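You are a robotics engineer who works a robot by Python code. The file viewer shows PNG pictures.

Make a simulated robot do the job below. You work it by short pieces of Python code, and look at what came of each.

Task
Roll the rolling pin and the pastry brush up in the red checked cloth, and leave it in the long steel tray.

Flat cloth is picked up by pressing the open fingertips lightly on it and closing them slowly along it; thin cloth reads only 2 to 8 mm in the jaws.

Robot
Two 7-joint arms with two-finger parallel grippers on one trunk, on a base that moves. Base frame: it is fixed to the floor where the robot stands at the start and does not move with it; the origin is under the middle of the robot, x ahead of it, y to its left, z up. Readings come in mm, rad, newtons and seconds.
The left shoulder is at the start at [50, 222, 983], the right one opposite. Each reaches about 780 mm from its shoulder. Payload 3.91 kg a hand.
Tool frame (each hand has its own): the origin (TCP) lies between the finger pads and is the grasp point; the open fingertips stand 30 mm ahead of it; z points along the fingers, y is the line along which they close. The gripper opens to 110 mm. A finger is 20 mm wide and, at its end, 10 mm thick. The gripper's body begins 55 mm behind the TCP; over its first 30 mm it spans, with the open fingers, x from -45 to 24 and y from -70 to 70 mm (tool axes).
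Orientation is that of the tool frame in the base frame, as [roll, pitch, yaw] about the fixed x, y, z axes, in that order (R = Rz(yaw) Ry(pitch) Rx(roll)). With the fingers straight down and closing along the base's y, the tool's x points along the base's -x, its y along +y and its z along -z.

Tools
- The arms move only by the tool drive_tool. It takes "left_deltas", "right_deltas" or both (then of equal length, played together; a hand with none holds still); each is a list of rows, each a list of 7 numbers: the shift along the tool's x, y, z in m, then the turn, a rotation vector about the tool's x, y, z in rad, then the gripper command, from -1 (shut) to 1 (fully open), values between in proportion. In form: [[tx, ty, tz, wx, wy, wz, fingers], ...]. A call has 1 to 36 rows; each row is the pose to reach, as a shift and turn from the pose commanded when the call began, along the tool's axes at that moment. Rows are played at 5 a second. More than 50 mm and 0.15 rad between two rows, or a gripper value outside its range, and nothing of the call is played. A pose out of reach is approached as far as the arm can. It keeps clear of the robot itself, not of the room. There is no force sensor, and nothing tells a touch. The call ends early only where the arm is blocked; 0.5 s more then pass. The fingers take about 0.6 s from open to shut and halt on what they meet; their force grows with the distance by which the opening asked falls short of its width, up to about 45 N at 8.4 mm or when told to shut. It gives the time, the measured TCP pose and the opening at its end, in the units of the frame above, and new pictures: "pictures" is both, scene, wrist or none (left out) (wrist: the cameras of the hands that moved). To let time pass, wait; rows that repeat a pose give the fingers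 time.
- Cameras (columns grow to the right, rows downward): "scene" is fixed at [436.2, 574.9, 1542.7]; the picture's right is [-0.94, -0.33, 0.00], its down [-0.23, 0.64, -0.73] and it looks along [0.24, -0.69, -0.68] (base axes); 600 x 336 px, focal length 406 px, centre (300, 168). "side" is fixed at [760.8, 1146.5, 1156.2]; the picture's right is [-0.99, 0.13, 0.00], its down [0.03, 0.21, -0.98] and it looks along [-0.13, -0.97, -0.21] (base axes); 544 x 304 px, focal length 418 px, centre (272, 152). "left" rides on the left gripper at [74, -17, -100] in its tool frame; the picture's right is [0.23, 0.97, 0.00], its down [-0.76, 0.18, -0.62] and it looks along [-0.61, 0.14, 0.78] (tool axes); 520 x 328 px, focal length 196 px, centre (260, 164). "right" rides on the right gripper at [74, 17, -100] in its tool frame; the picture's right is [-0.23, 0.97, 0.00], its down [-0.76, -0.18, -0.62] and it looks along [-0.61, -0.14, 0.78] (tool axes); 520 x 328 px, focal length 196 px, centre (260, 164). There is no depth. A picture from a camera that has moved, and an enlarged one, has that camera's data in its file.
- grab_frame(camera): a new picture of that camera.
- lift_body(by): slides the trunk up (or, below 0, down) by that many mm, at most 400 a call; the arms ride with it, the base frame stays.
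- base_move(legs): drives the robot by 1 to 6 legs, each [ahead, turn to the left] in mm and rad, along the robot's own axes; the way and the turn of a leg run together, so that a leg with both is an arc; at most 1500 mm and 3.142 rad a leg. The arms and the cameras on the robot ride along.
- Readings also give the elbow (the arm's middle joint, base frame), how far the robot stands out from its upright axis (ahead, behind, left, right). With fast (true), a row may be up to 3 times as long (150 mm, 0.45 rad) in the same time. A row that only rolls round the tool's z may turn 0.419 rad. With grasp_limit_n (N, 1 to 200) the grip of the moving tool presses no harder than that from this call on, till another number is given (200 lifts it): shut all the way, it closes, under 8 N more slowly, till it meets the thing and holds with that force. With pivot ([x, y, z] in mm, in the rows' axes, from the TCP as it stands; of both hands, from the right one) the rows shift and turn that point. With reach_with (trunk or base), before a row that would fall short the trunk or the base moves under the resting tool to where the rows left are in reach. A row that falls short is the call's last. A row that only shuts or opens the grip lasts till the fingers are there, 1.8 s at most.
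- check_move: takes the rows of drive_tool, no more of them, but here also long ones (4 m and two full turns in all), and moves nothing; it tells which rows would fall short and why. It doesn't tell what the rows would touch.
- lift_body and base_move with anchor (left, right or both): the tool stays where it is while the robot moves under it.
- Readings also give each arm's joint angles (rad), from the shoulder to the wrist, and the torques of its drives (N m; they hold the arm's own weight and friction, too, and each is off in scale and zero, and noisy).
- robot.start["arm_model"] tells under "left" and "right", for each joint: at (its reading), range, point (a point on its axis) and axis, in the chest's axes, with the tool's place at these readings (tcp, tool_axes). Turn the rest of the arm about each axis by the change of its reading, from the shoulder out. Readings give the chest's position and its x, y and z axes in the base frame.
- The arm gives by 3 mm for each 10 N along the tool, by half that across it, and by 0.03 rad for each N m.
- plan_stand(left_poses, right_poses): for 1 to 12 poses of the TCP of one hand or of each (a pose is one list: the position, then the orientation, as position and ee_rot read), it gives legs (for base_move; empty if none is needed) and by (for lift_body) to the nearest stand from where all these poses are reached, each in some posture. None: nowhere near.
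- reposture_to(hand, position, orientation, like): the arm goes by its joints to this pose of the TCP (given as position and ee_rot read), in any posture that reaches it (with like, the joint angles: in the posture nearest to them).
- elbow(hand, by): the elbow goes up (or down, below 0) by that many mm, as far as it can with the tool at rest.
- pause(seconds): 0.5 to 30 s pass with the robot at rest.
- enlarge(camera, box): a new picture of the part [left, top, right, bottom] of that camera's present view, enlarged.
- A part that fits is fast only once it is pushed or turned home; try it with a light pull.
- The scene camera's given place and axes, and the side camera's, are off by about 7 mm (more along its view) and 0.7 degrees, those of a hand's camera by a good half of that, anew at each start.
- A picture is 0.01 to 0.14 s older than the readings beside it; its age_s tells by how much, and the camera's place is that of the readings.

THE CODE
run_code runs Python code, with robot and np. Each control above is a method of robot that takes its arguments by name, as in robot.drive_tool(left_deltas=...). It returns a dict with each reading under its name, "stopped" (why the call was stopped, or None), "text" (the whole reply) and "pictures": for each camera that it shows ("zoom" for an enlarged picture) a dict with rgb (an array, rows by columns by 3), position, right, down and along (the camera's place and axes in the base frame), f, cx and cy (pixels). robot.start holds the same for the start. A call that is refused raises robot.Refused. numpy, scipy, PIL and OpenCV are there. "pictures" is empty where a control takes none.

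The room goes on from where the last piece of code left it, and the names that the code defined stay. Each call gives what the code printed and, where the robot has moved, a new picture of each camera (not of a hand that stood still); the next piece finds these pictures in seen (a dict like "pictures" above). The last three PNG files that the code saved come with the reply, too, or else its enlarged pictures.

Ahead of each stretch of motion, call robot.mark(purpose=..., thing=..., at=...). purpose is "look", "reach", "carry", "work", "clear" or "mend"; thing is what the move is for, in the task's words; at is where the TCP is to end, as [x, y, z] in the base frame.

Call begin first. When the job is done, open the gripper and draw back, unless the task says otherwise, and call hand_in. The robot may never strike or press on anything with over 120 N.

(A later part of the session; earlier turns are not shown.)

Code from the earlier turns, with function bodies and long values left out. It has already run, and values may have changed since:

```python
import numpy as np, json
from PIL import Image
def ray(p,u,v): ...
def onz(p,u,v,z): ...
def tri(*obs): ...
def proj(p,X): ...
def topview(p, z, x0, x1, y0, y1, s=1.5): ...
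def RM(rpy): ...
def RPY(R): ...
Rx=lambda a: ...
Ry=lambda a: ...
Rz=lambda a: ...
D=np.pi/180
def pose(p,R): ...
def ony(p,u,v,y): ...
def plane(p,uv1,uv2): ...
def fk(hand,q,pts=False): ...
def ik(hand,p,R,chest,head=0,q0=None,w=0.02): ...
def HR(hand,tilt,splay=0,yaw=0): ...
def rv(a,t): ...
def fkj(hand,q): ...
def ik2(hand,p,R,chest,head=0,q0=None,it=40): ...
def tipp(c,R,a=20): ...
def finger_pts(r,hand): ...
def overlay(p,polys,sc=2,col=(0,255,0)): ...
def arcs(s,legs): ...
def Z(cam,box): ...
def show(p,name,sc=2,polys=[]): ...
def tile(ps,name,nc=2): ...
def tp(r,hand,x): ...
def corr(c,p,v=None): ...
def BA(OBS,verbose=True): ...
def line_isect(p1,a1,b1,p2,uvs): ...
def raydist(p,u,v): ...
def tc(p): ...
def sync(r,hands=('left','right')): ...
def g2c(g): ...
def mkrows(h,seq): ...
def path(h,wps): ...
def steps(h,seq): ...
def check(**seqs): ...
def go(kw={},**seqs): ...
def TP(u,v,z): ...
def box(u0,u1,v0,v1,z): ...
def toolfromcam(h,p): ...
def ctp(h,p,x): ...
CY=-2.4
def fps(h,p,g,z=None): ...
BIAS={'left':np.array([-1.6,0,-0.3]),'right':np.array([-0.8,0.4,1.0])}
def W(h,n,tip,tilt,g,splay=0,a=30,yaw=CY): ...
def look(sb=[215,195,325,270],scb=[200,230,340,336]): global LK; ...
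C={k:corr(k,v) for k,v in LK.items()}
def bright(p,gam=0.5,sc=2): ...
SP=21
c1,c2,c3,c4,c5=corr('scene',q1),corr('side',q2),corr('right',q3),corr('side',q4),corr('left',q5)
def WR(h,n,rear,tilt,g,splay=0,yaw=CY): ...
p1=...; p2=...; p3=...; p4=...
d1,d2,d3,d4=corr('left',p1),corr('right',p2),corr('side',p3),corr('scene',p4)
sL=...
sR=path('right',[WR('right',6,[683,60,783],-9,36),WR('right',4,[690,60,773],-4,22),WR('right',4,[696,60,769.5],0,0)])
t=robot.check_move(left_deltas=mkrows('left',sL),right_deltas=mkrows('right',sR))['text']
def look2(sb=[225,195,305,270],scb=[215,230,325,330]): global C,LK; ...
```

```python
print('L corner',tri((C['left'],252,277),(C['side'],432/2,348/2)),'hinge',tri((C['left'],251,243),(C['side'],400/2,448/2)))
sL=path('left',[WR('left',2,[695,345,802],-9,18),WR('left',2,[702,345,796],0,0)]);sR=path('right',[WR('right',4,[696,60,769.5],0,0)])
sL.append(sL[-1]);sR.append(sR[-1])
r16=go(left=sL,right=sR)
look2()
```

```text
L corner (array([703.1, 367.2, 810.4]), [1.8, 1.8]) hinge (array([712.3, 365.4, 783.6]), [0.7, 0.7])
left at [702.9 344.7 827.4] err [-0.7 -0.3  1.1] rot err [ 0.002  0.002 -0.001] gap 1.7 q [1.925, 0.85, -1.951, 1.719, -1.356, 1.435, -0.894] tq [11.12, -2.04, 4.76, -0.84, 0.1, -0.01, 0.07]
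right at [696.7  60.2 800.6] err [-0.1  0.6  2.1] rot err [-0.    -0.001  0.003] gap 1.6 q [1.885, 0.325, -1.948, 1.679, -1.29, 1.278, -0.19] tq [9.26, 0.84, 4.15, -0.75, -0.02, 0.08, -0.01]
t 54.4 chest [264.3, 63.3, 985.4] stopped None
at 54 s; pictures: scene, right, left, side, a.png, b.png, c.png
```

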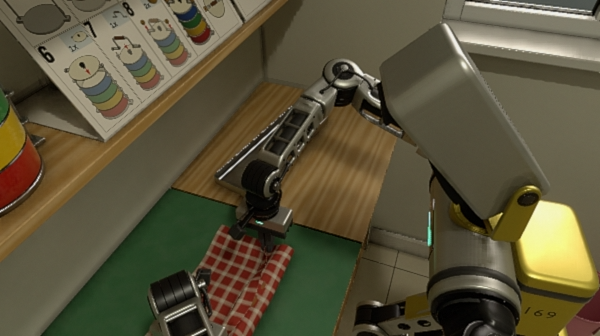

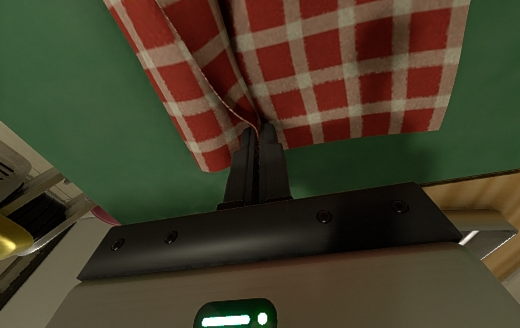

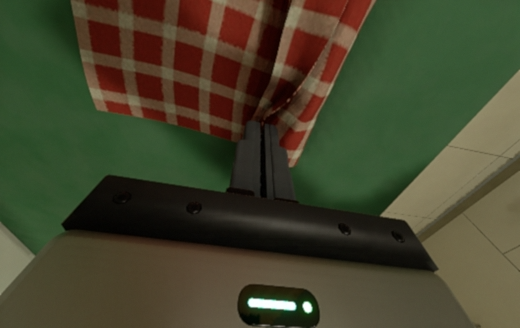

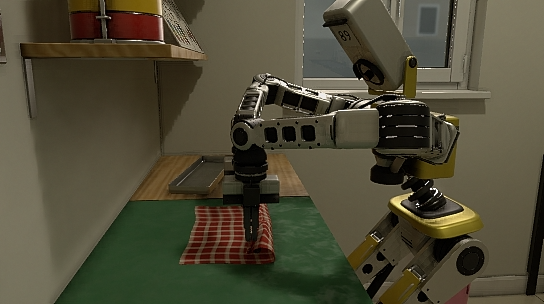

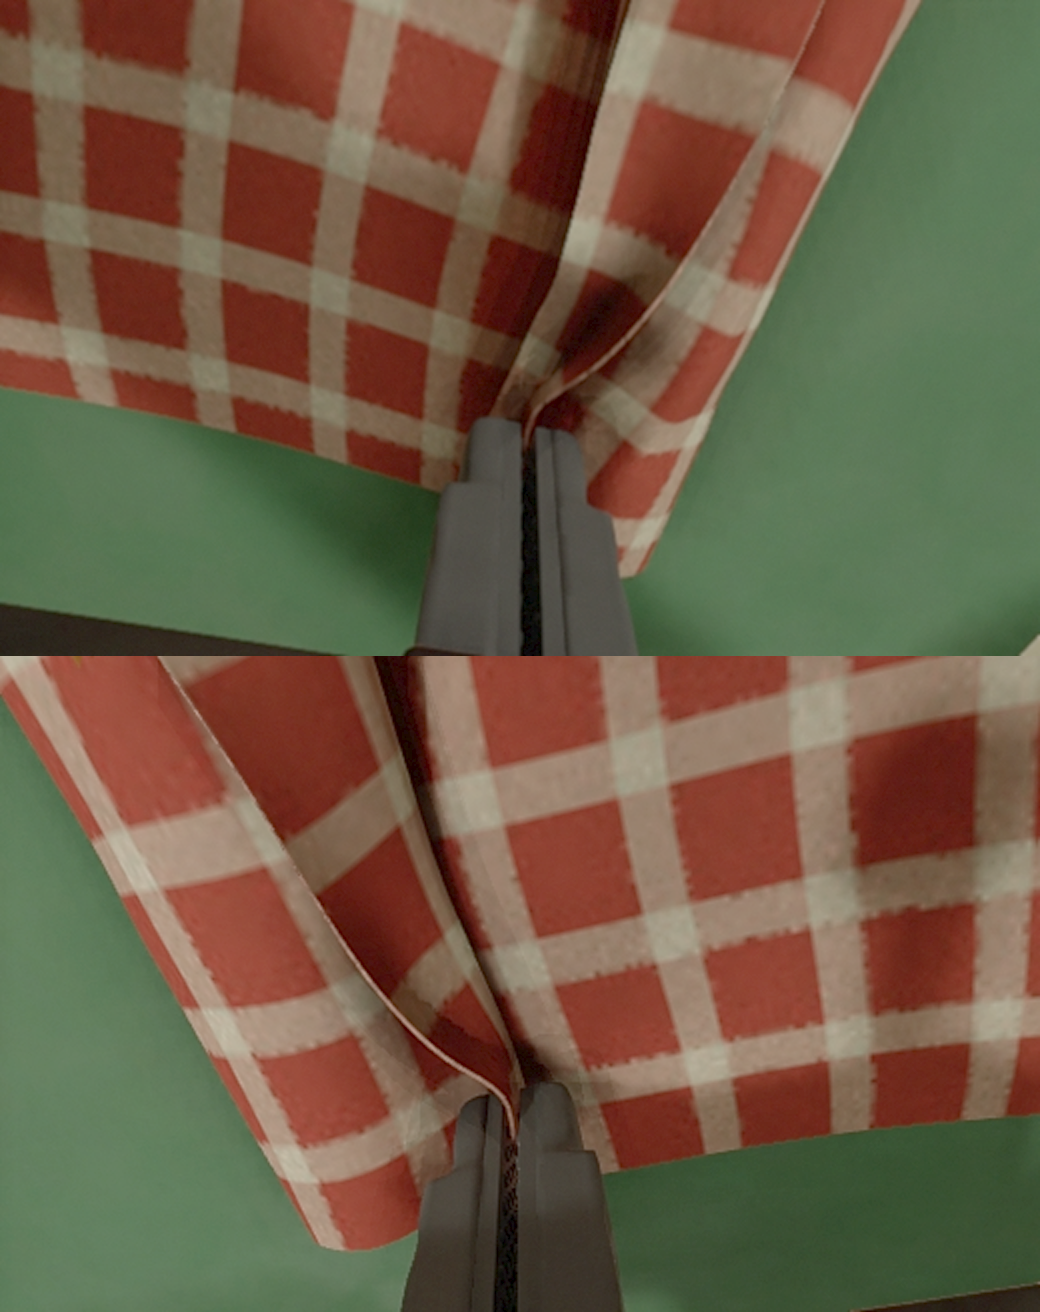

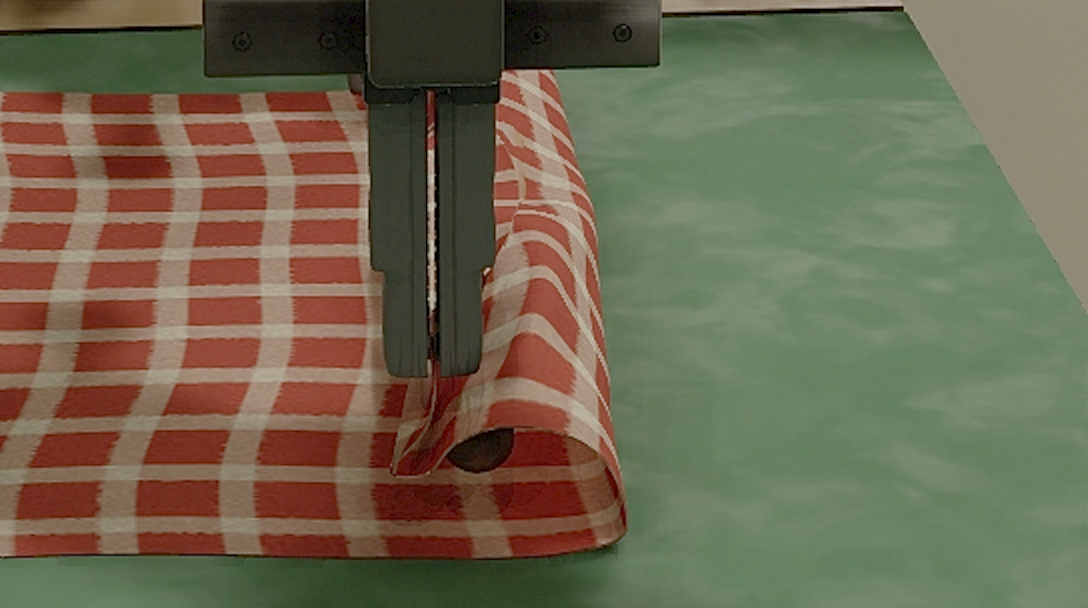

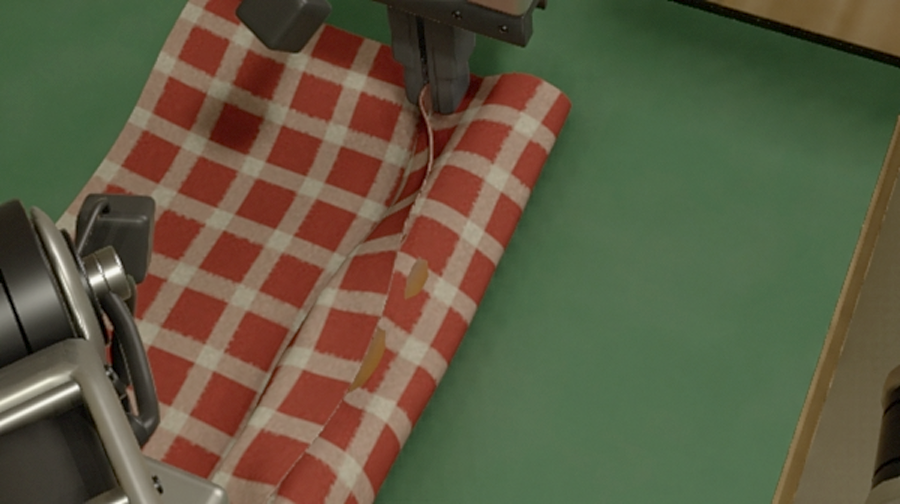

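```python
sL=path('left',[W('left',4,[705,347,820],10,0),W('left',4,[712,349,830],22,0)])
sR=path('right',[W('right',4,[692,58,802],10,0),W('right',4,[697,57,824],22,0)])
t=robot.check_move(left_deltas=mkrows('left',sL),right_deltas=mkrows('right',sR))['text'];print(steps('left',sL),steps('right',sR),t)
if t.startswith('every'):
    robot.mark(purpose='work',thing='red checked cloth',at=sL[-1][0].round().tolist())
    r17=go(left=sL,right=sR)
    look2([215,190,305,270])
```

```text
(8, np.float64(8.4), np.float64(0.069)) (8, np.float64(10.7), np.float64(0.069)) every row is in reach
left at [723.6 348.  858.3] err [-1.2 -0.5  0.2] rot err [ 0.001 -0.001 -0.   ] gap 1.6 q [1.866, 0.583, -1.932, 1.206, -1.11, 1.829, -1.122] tq [13.5, -2.01, 4.08, -1.51, 0.21, 0.34, 0.01]
right at [707.7  56.2 852.1] err [-1.3  0.1  1.3] rot err [-0.002 -0.002  0.004] gap 1.6 q [1.822, 0.265, -1.826, 1.285, -0.944, 1.642, -0.478] tq [10.43, -0.2, 3.71, -0.47, 0.23, 0.17, 0.04]
t 56.4 chest [264.2, 63.3, 985.4] stopped None
at 56 s; pictures: scene, right, left, side, a.png, b.png, c.png
```

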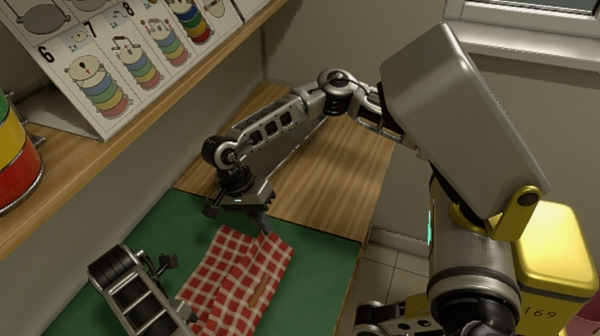

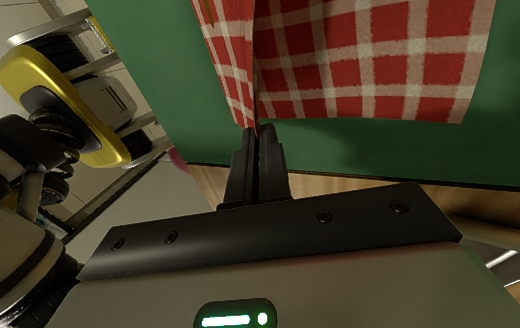

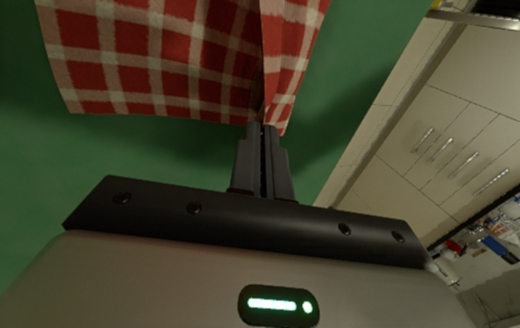

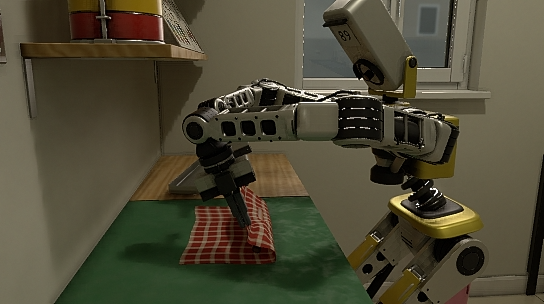

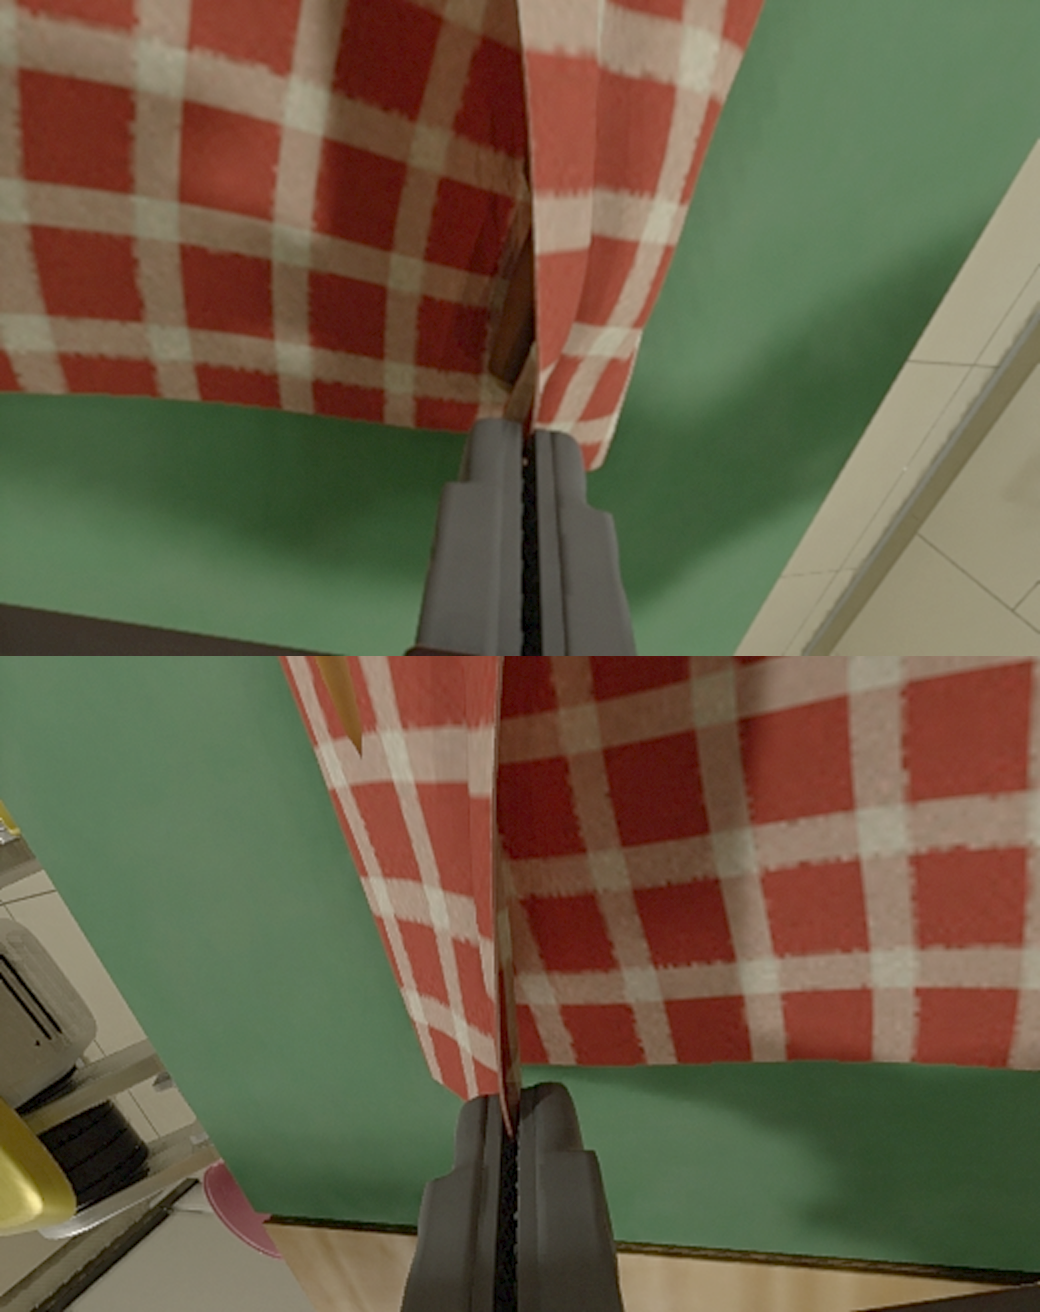

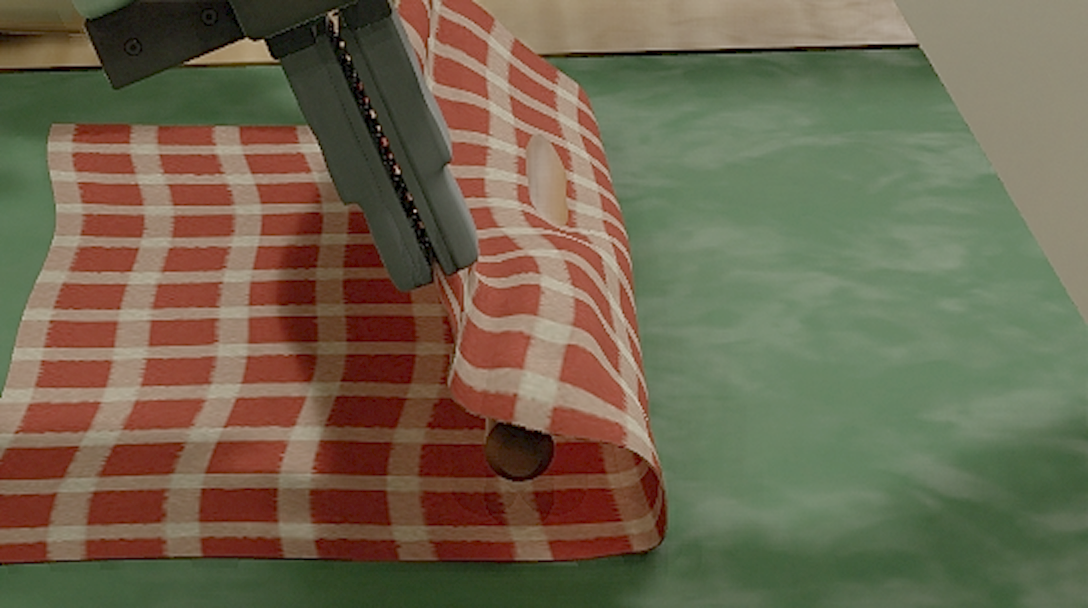

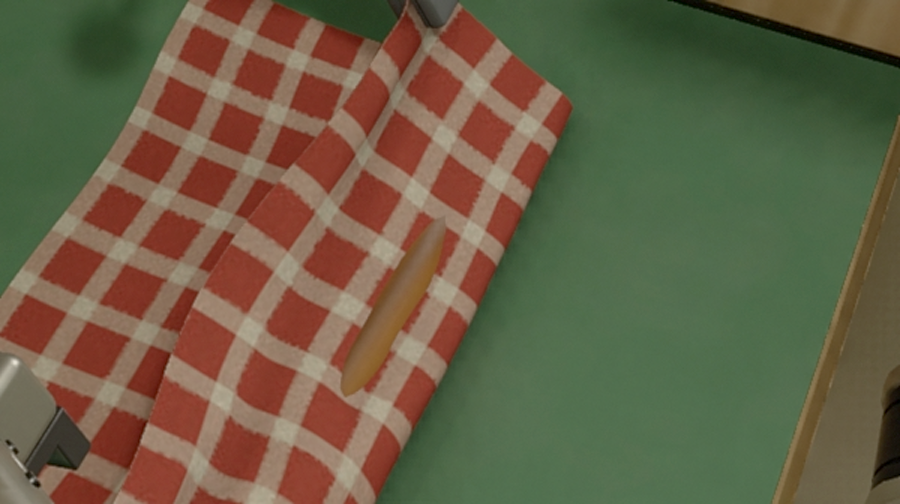

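```python
u1=Z('scene',[245,265,305,325]);u2=Z('side',[245,200,285,235]);u3=Z('right',[170,0,260,60])
Image.fromarray(bright(u1,0.7,1.8)).save('a.png');Image.fromarray(bright(u2,0.6)).save('b.png');Image.fromarray(bright(u3,0.6)).save('c.png')
print('patch right tip',tri((C['scene'],443/1.5,217/1.5),(C['side'],535/2,135/2),(C['right'],361/2,100/2)))
print('patch left tip',tri((C['scene'],350/1.5,394/1.5),(C['side'],560/2,228/2)))
print('pin left end',ony(C['side'],520/2,452/2,356).round(1))
```

```text
patch right tip (array([665.1, 129.8, 787.9]), [0.7, 1.2, 0.9])
patch left tip (array([667.5, 216.9, 788.6]), [0.5, 0.5])
pin left end [692.7 356.  779.9]
at 56 s; pictures: a.png, b.png, c.png
```

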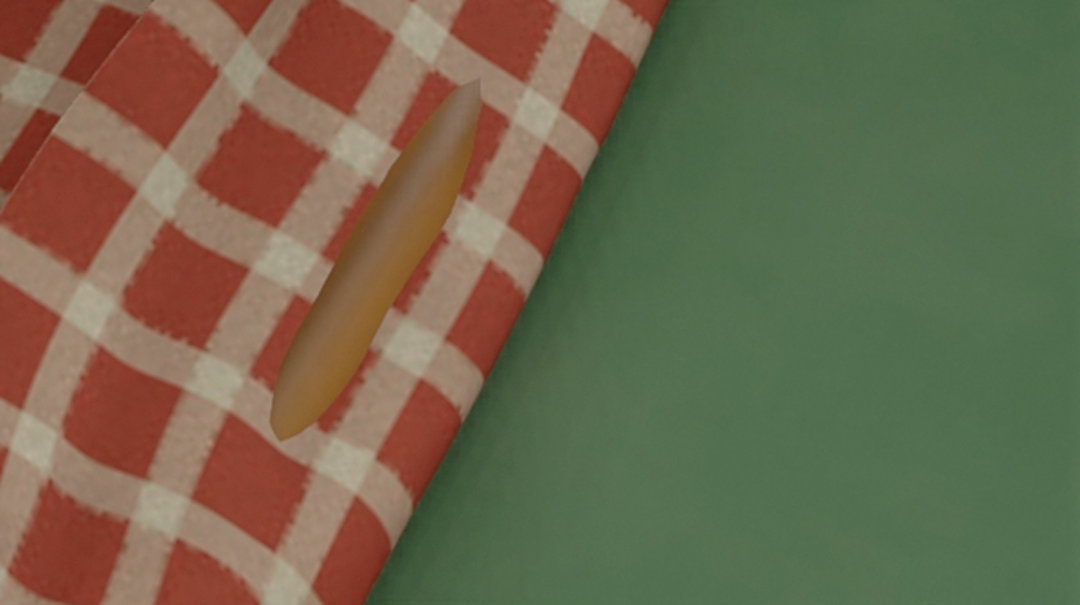

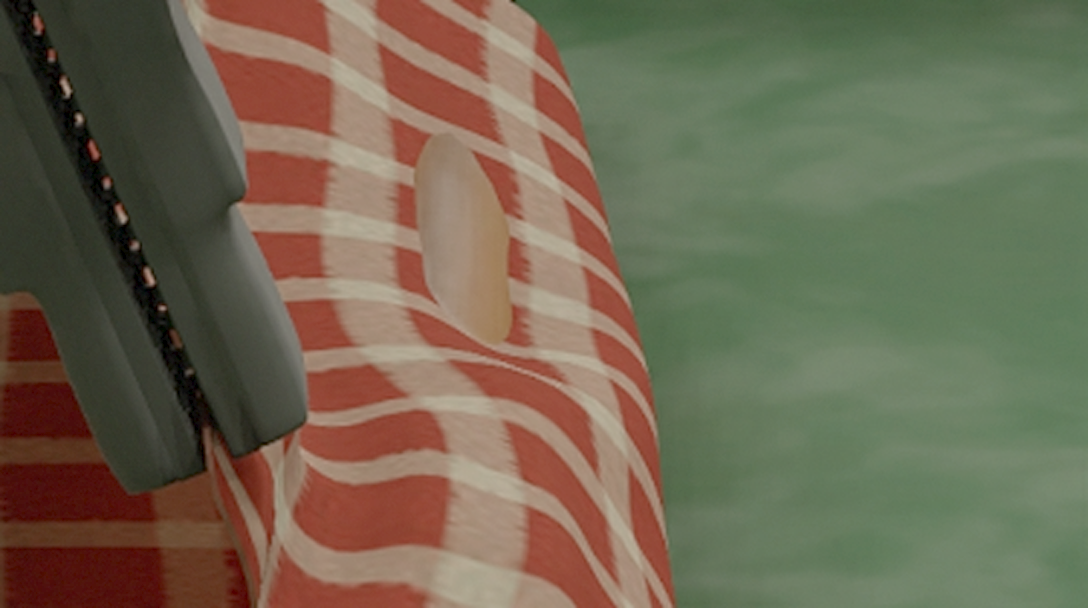

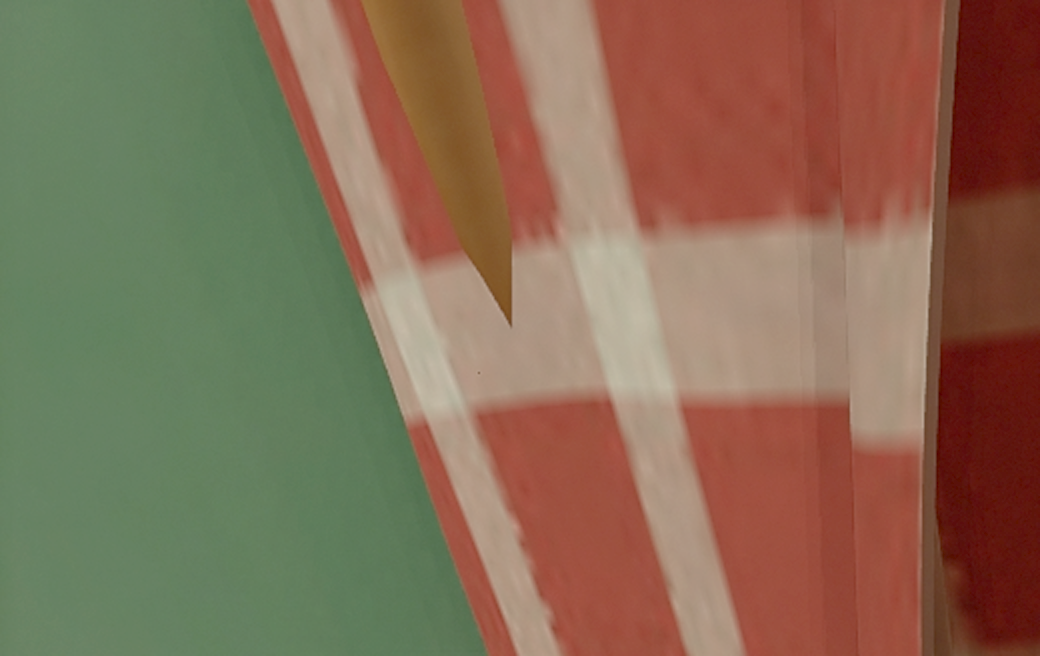

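```python
sL=path('left',[W('left',4,[724,348,812],25,0),W('left',3,[722,347,822],20,56),W('left',3,[712,332,836],10,76,5),W('left',6,[690,284,834],-5,88,SP)])
sR=path('right',[W('right',4,[710,56,806],28,0),W('right',3,[709,57,818],22,56),W('right',3,[698,76,835],10,76,5),W('right',6,[677,135,834],-5,88,SP)])
t=robot.check_move(left_deltas=mkrows('left',sL),right_deltas=mkrows('right',sR))['text'];print(steps('left',sL),steps('right',sR),t)
if t.startswith('every'):
    robot.mark(purpose='work',thing='red checked cloth',at=sL[-1][0].round().tolist())
    r18=go(left=sL,right=sR)
    look2([215,190,305,270])
```

```text
(16, np.float64(10.9), np.float64(0.084)) (16, np.float64(13.0), np.float64(0.085)) every row is in reach
left at [687.4 294.3 861.9] err [-2.2 -0.5 -0.3] rot err [ 0.006  0.    -0.001] gap 87.5 q [1.909, 0.974, -1.817, 1.815, -1.145, 1.271, -0.939] tq [10.42, -1.87, 4.66, -0.68, 0.22, -0.2, 0.01]
right at [674.5 123.2 863.7] err [-0.4 -0.8  2.8] rot err [ 0.003  0.002 -0.005] gap 87.9 q [1.955, 0.389, -1.82, 1.831, -1.309, 1.019, -0.065] tq [8.26, 0.8, 4.45, -0.97, -0.08, -0.21, 0.02]
t 60.0 chest [263.6, 64.6, 982.2] stopped None
at 60 s; pictures: scene, right, left, side, a.png, b.png, c.png
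```

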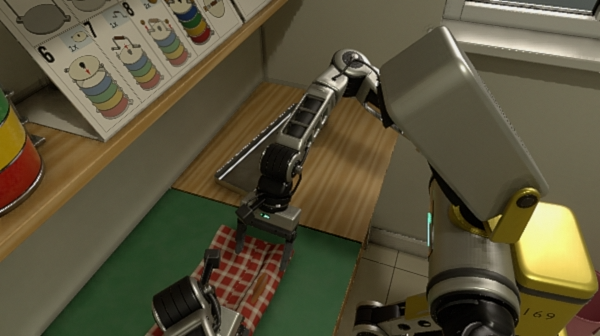

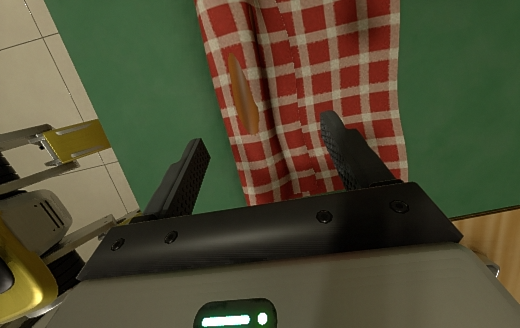

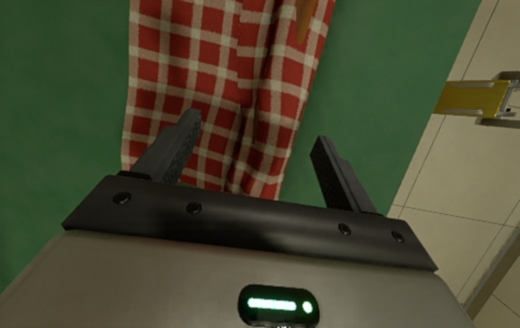

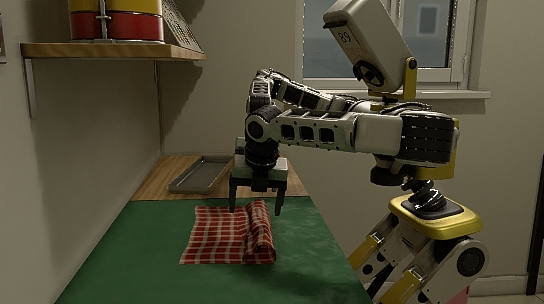

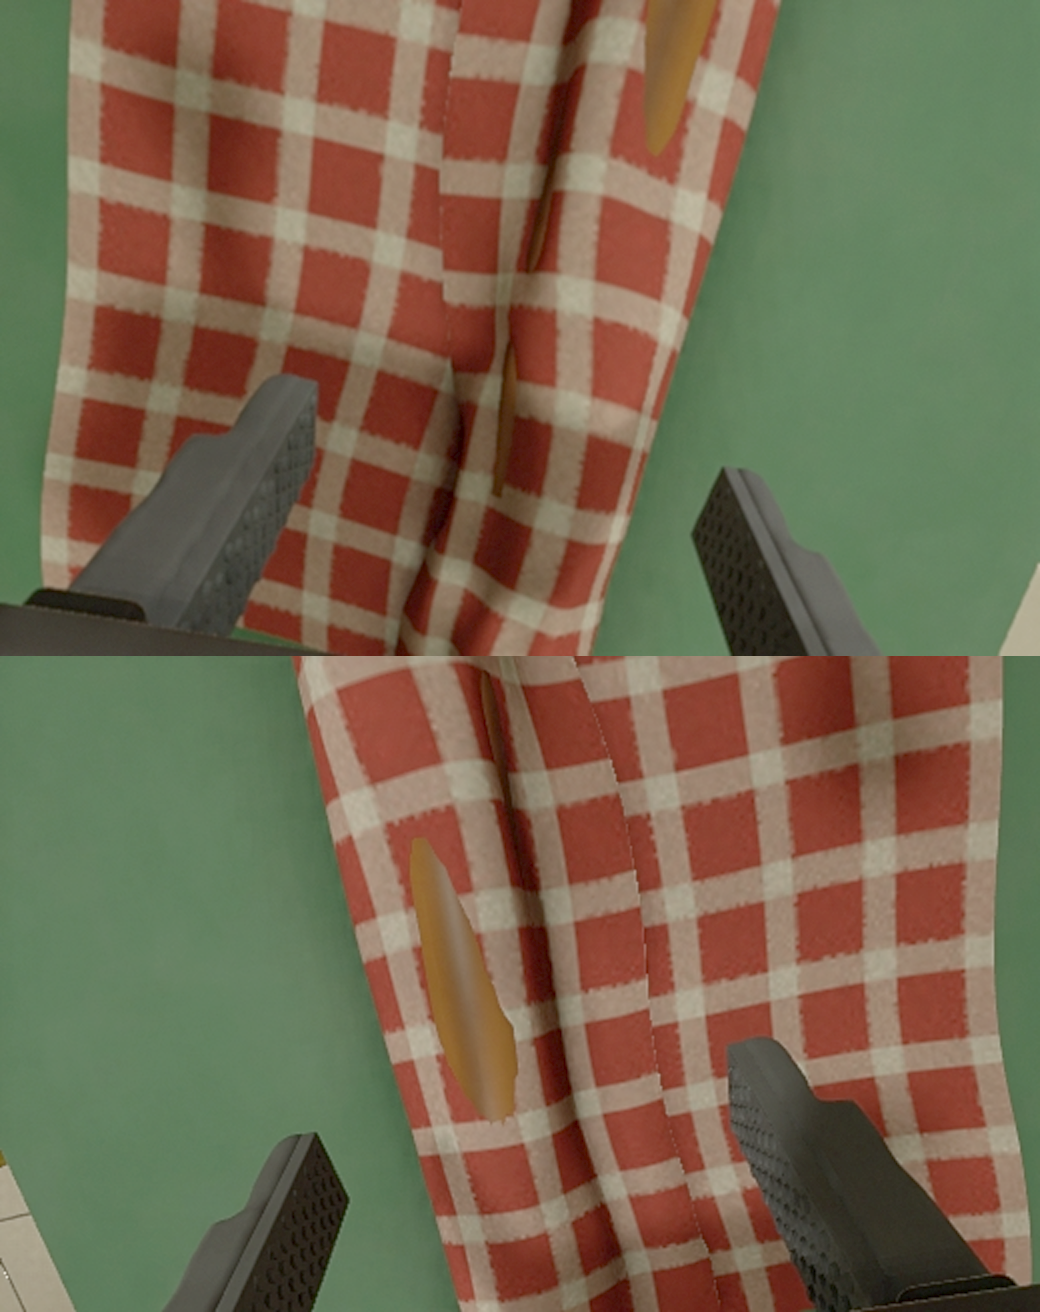

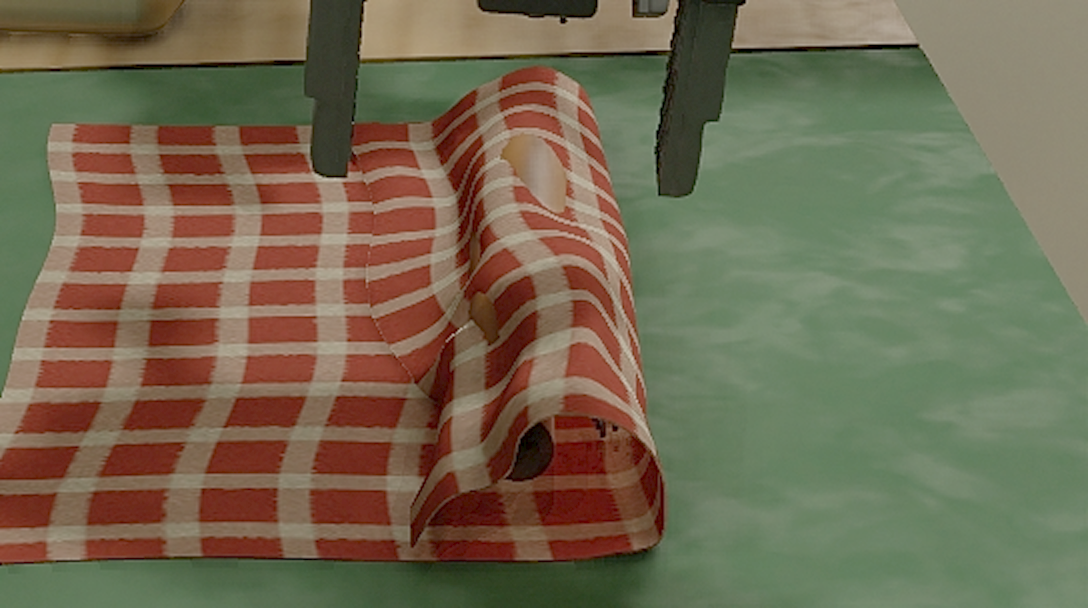

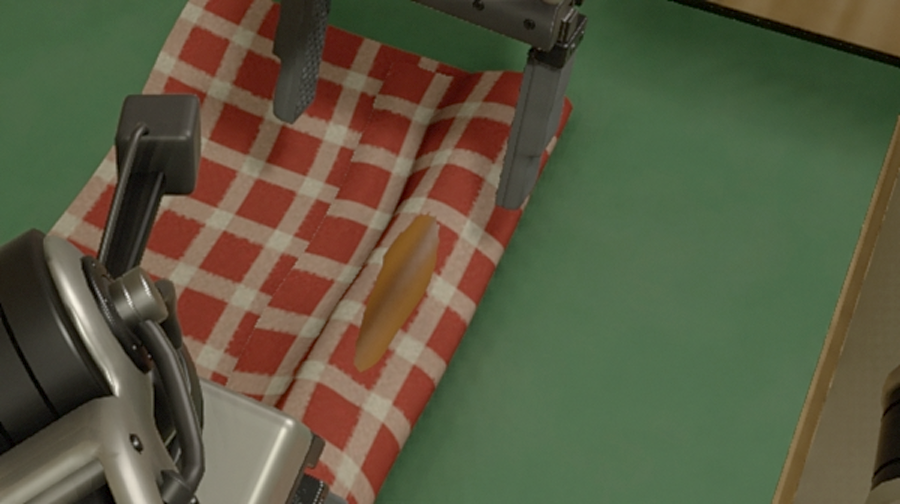

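```python
l,rr,sd,sc=C['left'],C['right'],C['side'],C['scene']
def T2(*o): return tri(*[(p,u/k,(v-off)/k) for p,u,v,k,off in o])
Lp=lambda u,v:(l,u,v,2,0);Rp_=lambda u,v:(rr,u,v,2,656);Sp=lambda u,v:(sd,u,v,2,0);Cp=lambda u,v:(sc,u,v,1.5,0)
print('patch left tip',T2(Lp(655,153),Rp_(420,838),Cp(362,372)))
print('patch right tip',T2(Rp_(497,1120),Cp(427,214),Sp(520,134)))
print('front patch',T2(Lp(512,345),Sp(478,292)),T2(Lp(498,495),Sp(494,340)))
print('s60 x',T2(Lp(580,175),Rp_(478,780)),T2(Lp(572,298),Sp(552,268)),T2(Lp(565,415),Sp(555,295)),T2(Rp_(500,908),Lp(612,30)),T2(Rp_(545,1130),Sp(492,133)))
print('s90 x',T2(Lp(690,210),Rp_(357,815)),T2(Lp(712,92),Rp_(392,932)),T2(Rp_(440,1140),Cp(458,215)))
print('s30 x',T2(Lp(540,65),Rp_(552,905)),T2(Lp(520,180),Rp_(535,785)),T2(Rp_(590,1098),Cp(392,185)))
print('edge',[onz(l,u/2,v/2,763).round() for u,v in((450,60),(441,178),(444,285),(452,360),(460,420))],[onz(rr,u/2,(v-656)/2,763).round() for u,v in((660,1085),(685,1160),(705,1240))])
print('rear sil',[onz(l,u/2,v/2,770).round() for u,v in((722,220),(680,340),(645,450),(620,540))],[onz(rr,u/2,(v-656)/2,770).round() for u,v in((358,950),(392,1050),(418,1140),(440,1230))])
print('far edge',[onz(l,u/2,v/2,761).round() for u,v in((70,60),(60,380),(42,560))],[onz(rr,u/2,(v-656)/2,761).round() for u,v in((997,960),(1005,1100),(1030,1220))])
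v1=Z('side',[250,228,285,268]);Image.fromarray(bright(v1,0.45)).save('a.png')
```

```text
patch left tip (array([668.4, 207.3, 788.5]), [0.4, 0.9, 1.2])
patch right tip (array([670.6, 132.6, 789.7]), [1.3, 0.5, 1.1])
front patch (array([696.6, 259.4, 786.1]), [0.5, 0.5]) (array([694.7, 301.3, 788.7]), [0.2, 0.2])
s60 x (array([686.8, 215.9, 790.2]), [0.4, 0.4]) (array([677.7, 245.1, 786.8]), [5.2, 5.2]) (array([677.1, 275.6, 790.6]), [2.3, 2.3]) (array([684.7, 185.7, 794. ]), [0.0, 0.0]) (array([681.2, 126.4, 787.9]), [0.6, 0.6])
s90 x (array([655.2, 218.1, 784.1]), [0.7, 0.7]) (array([655. , 189.5, 780.1]), [1.0, 1.0]) (array([654.5, 133.8, 800.4]), [1.1, 1.1])
s30 x (array([700.5, 186.4, 767.8]), [1.0, 1.0]) (array([702.1, 215.8, 773.1]), [0.1, 0.1]) (array([691.9, 130.8, 797.3]), [4.8, 4.8])
edge [array([727., 187., 763.]), array([725., 217., 763.]), array([721., 245., 763.]), array([716., 267., 763.]), array([711., 284., 763.])] [array([721., 127., 763.]), array([724., 101., 763.]), array([725.,  72., 763.])]
rear sil [array([644., 216., 770.]), array([648., 250., 770.]), array([651., 283., 770.]), array([653., 313., 770.])] [array([641., 189., 770.]), array([642., 159., 770.]), array([642., 131., 770.]), array([640., 100., 770.])]
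far edge [array([833., 203., 761.]), array([840., 293., 761.]), array([848., 356., 761.])] [array([827., 138., 761.]), array([827.,  94., 761.]), array([833.,  51., 761.])]
at 60 s; pictures: a.png
```

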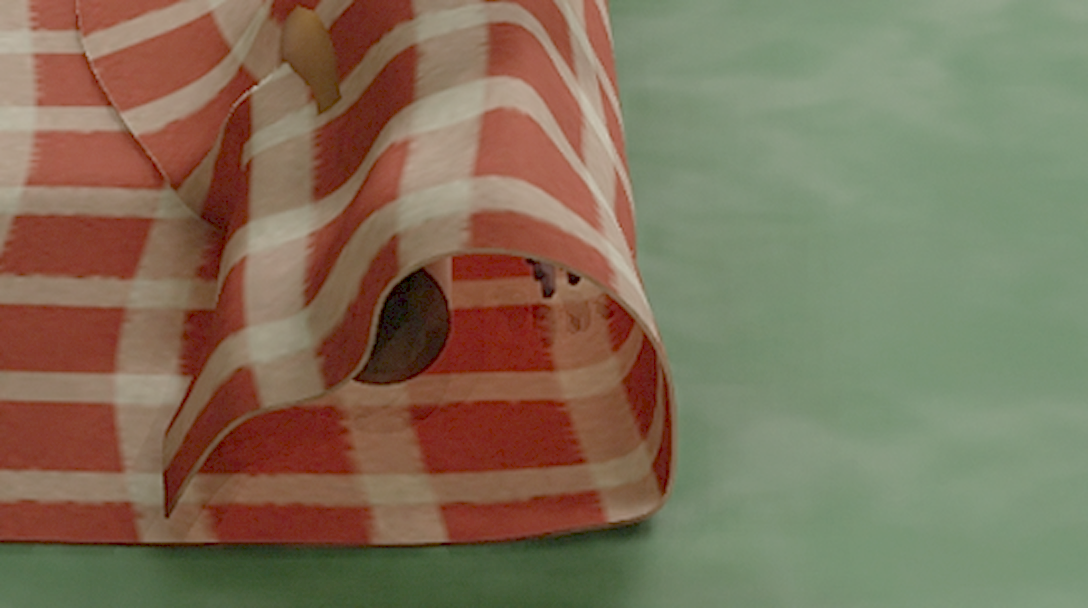

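```python
BIAS['left']=np.array([-1.6,-0.4,0.1]);BIAS['right']=np.array([-0.7,0.3,1.4])
YW=-3.5
def WC(h,n,c,tilt,g,a=22,sp=SP,yaw=None): return W(h,n,c,tilt,g,sp,a,YW if yaw is None else yaw)
sL=path('left',[WC('left',7,[681,284,778.5],0,72)]);sR=path('right',[WC('right',7,[670.5,135,778.0],0,68)])
for s in(sL,sR): s+=[(s[-1][0],s[-1][1],g) for g in(58,50,42,34,0)]
t=robot.check_move(left_deltas=mkrows('left',sL),right_deltas=mkrows('right',sR))['text'];print(steps('left',sL),steps('right',sR),t)
if t.startswith('every'):
    robot.mark(purpose='reach',thing='red checked cloth',at=sL[-1][0].round().tolist())
    r19=go(dict(grasp_limit_n=15),left=sL,right=sR)
    look2([225,195,305,270])
```

```text
(12, np.float64(13.5), np.float64(0.019)) (12, np.float64(13.6), np.float64(0.019)) every row is in reach
left at [681.7 292.6 801.9] err [-1.4  0.3  3. ] rot err [-0.003  0.007 -0.006] gap 40.2 q [1.799, 0.941, -1.885, 1.787, -1.152, 1.206, -0.988] tq [9.1, -0.95, 3.93, -1.28, -0.13, -0.47, 0.18]
right at [670.4 127.3 799.4] err [-0.3  0.5  2.3] rot err [ 0.005 -0.004 -0.002] gap 30.6 q [1.84, 0.361, -1.902, 1.812, -1.36, 0.918, -0.045] tq [9.46, 0.1, 4.36, -0.16, 0.07, -0.19, 0.04]
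t 66.1 chest [264.3, 64.1, 983.2] stopped None
at 66 s; pictures: scene, right, left, side, a.png, b.png, c.png
```

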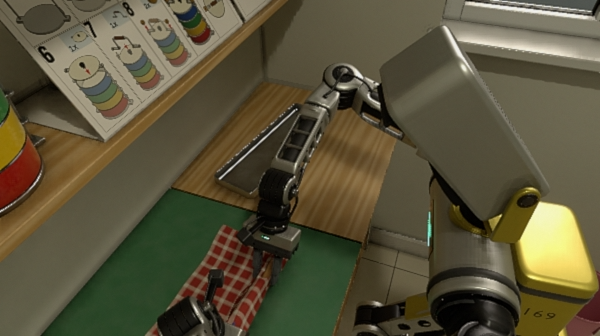

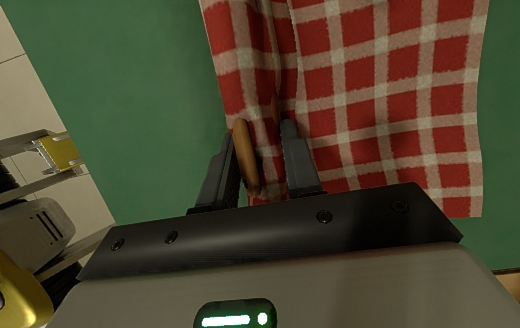

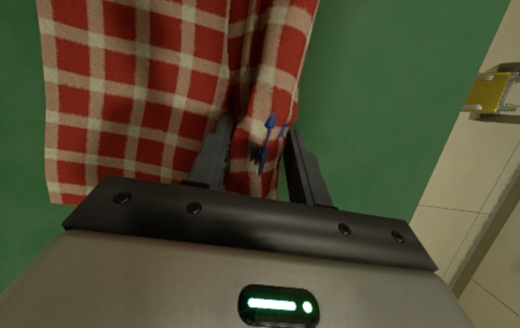

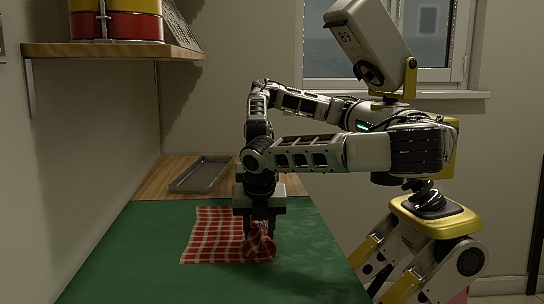

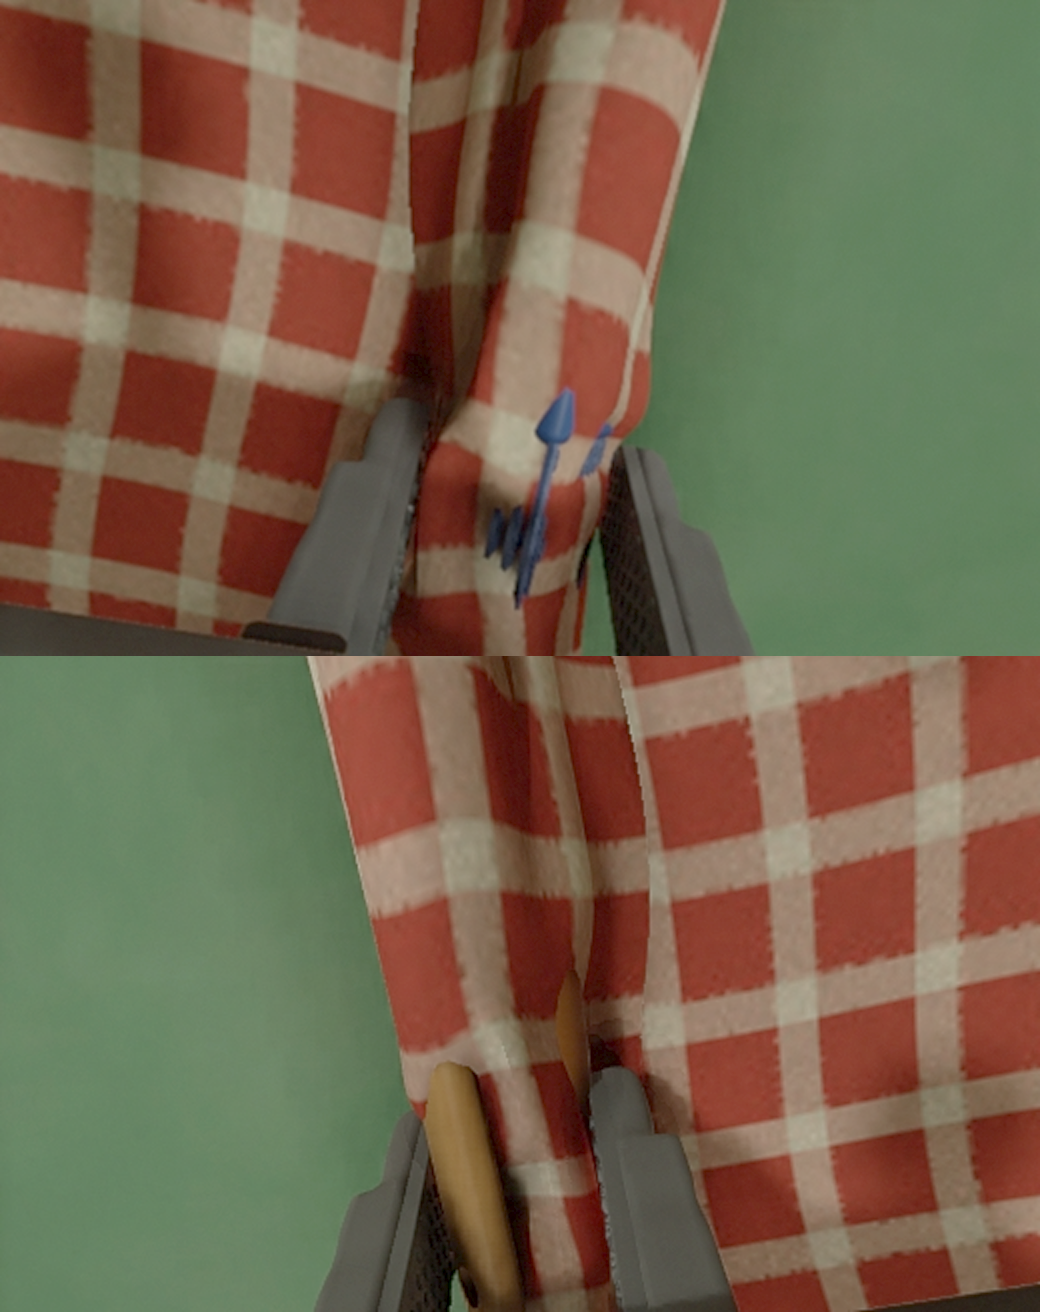

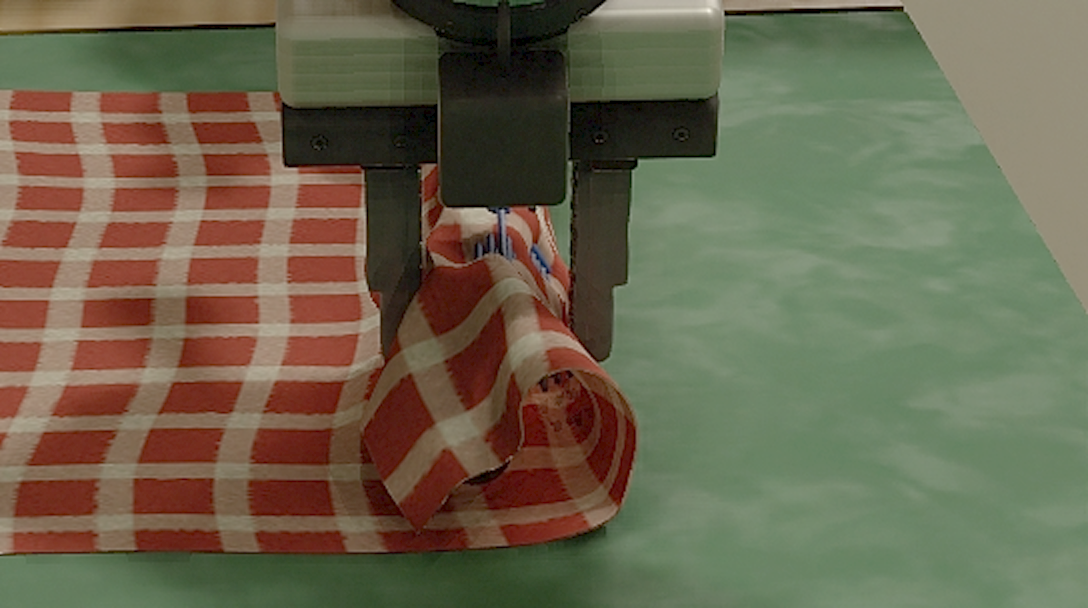

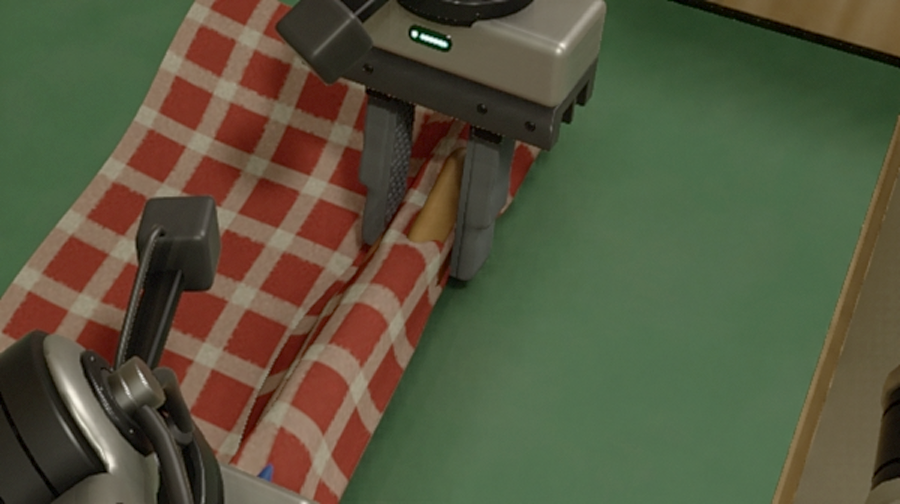

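```python
w1=Z('right',[205,95,305,210]);w2=Z('left',[215,85,315,205]);w3=Z('scene',[240,250,300,300]);w4=Z('scene',[225,285,290,336])
Image.fromarray(np.vstack([bright(w1,0.55),bright(w2,0.55)])).save('a.png');Image.fromarray(np.vstack([bright(w3,0.6,1.6),bright(w4,0.6,1.6)])).save('b.png')
print('handle emerges',tri((C['right'],455/2,(1065-656)/2),(C['scene'],432/1.5,240/1.5)))
print('head top',tri((C['left'],567/2,392/2),(C['scene'],268/1.5,466/1.5)),tri((C['left'],520/2,605/2),(C['side'],505/2,255/2)))
```

```text
handle emerges (array([662.6, 153.2, 802.5]), [3.6, 3.6])
head top (array([677.7, 262.9, 810.5]), [0.5, 0.5]) (array([679.7, 301. , 807. ]), [0.5, 0.5])
at 66 s; pictures: a.png, b.png
```

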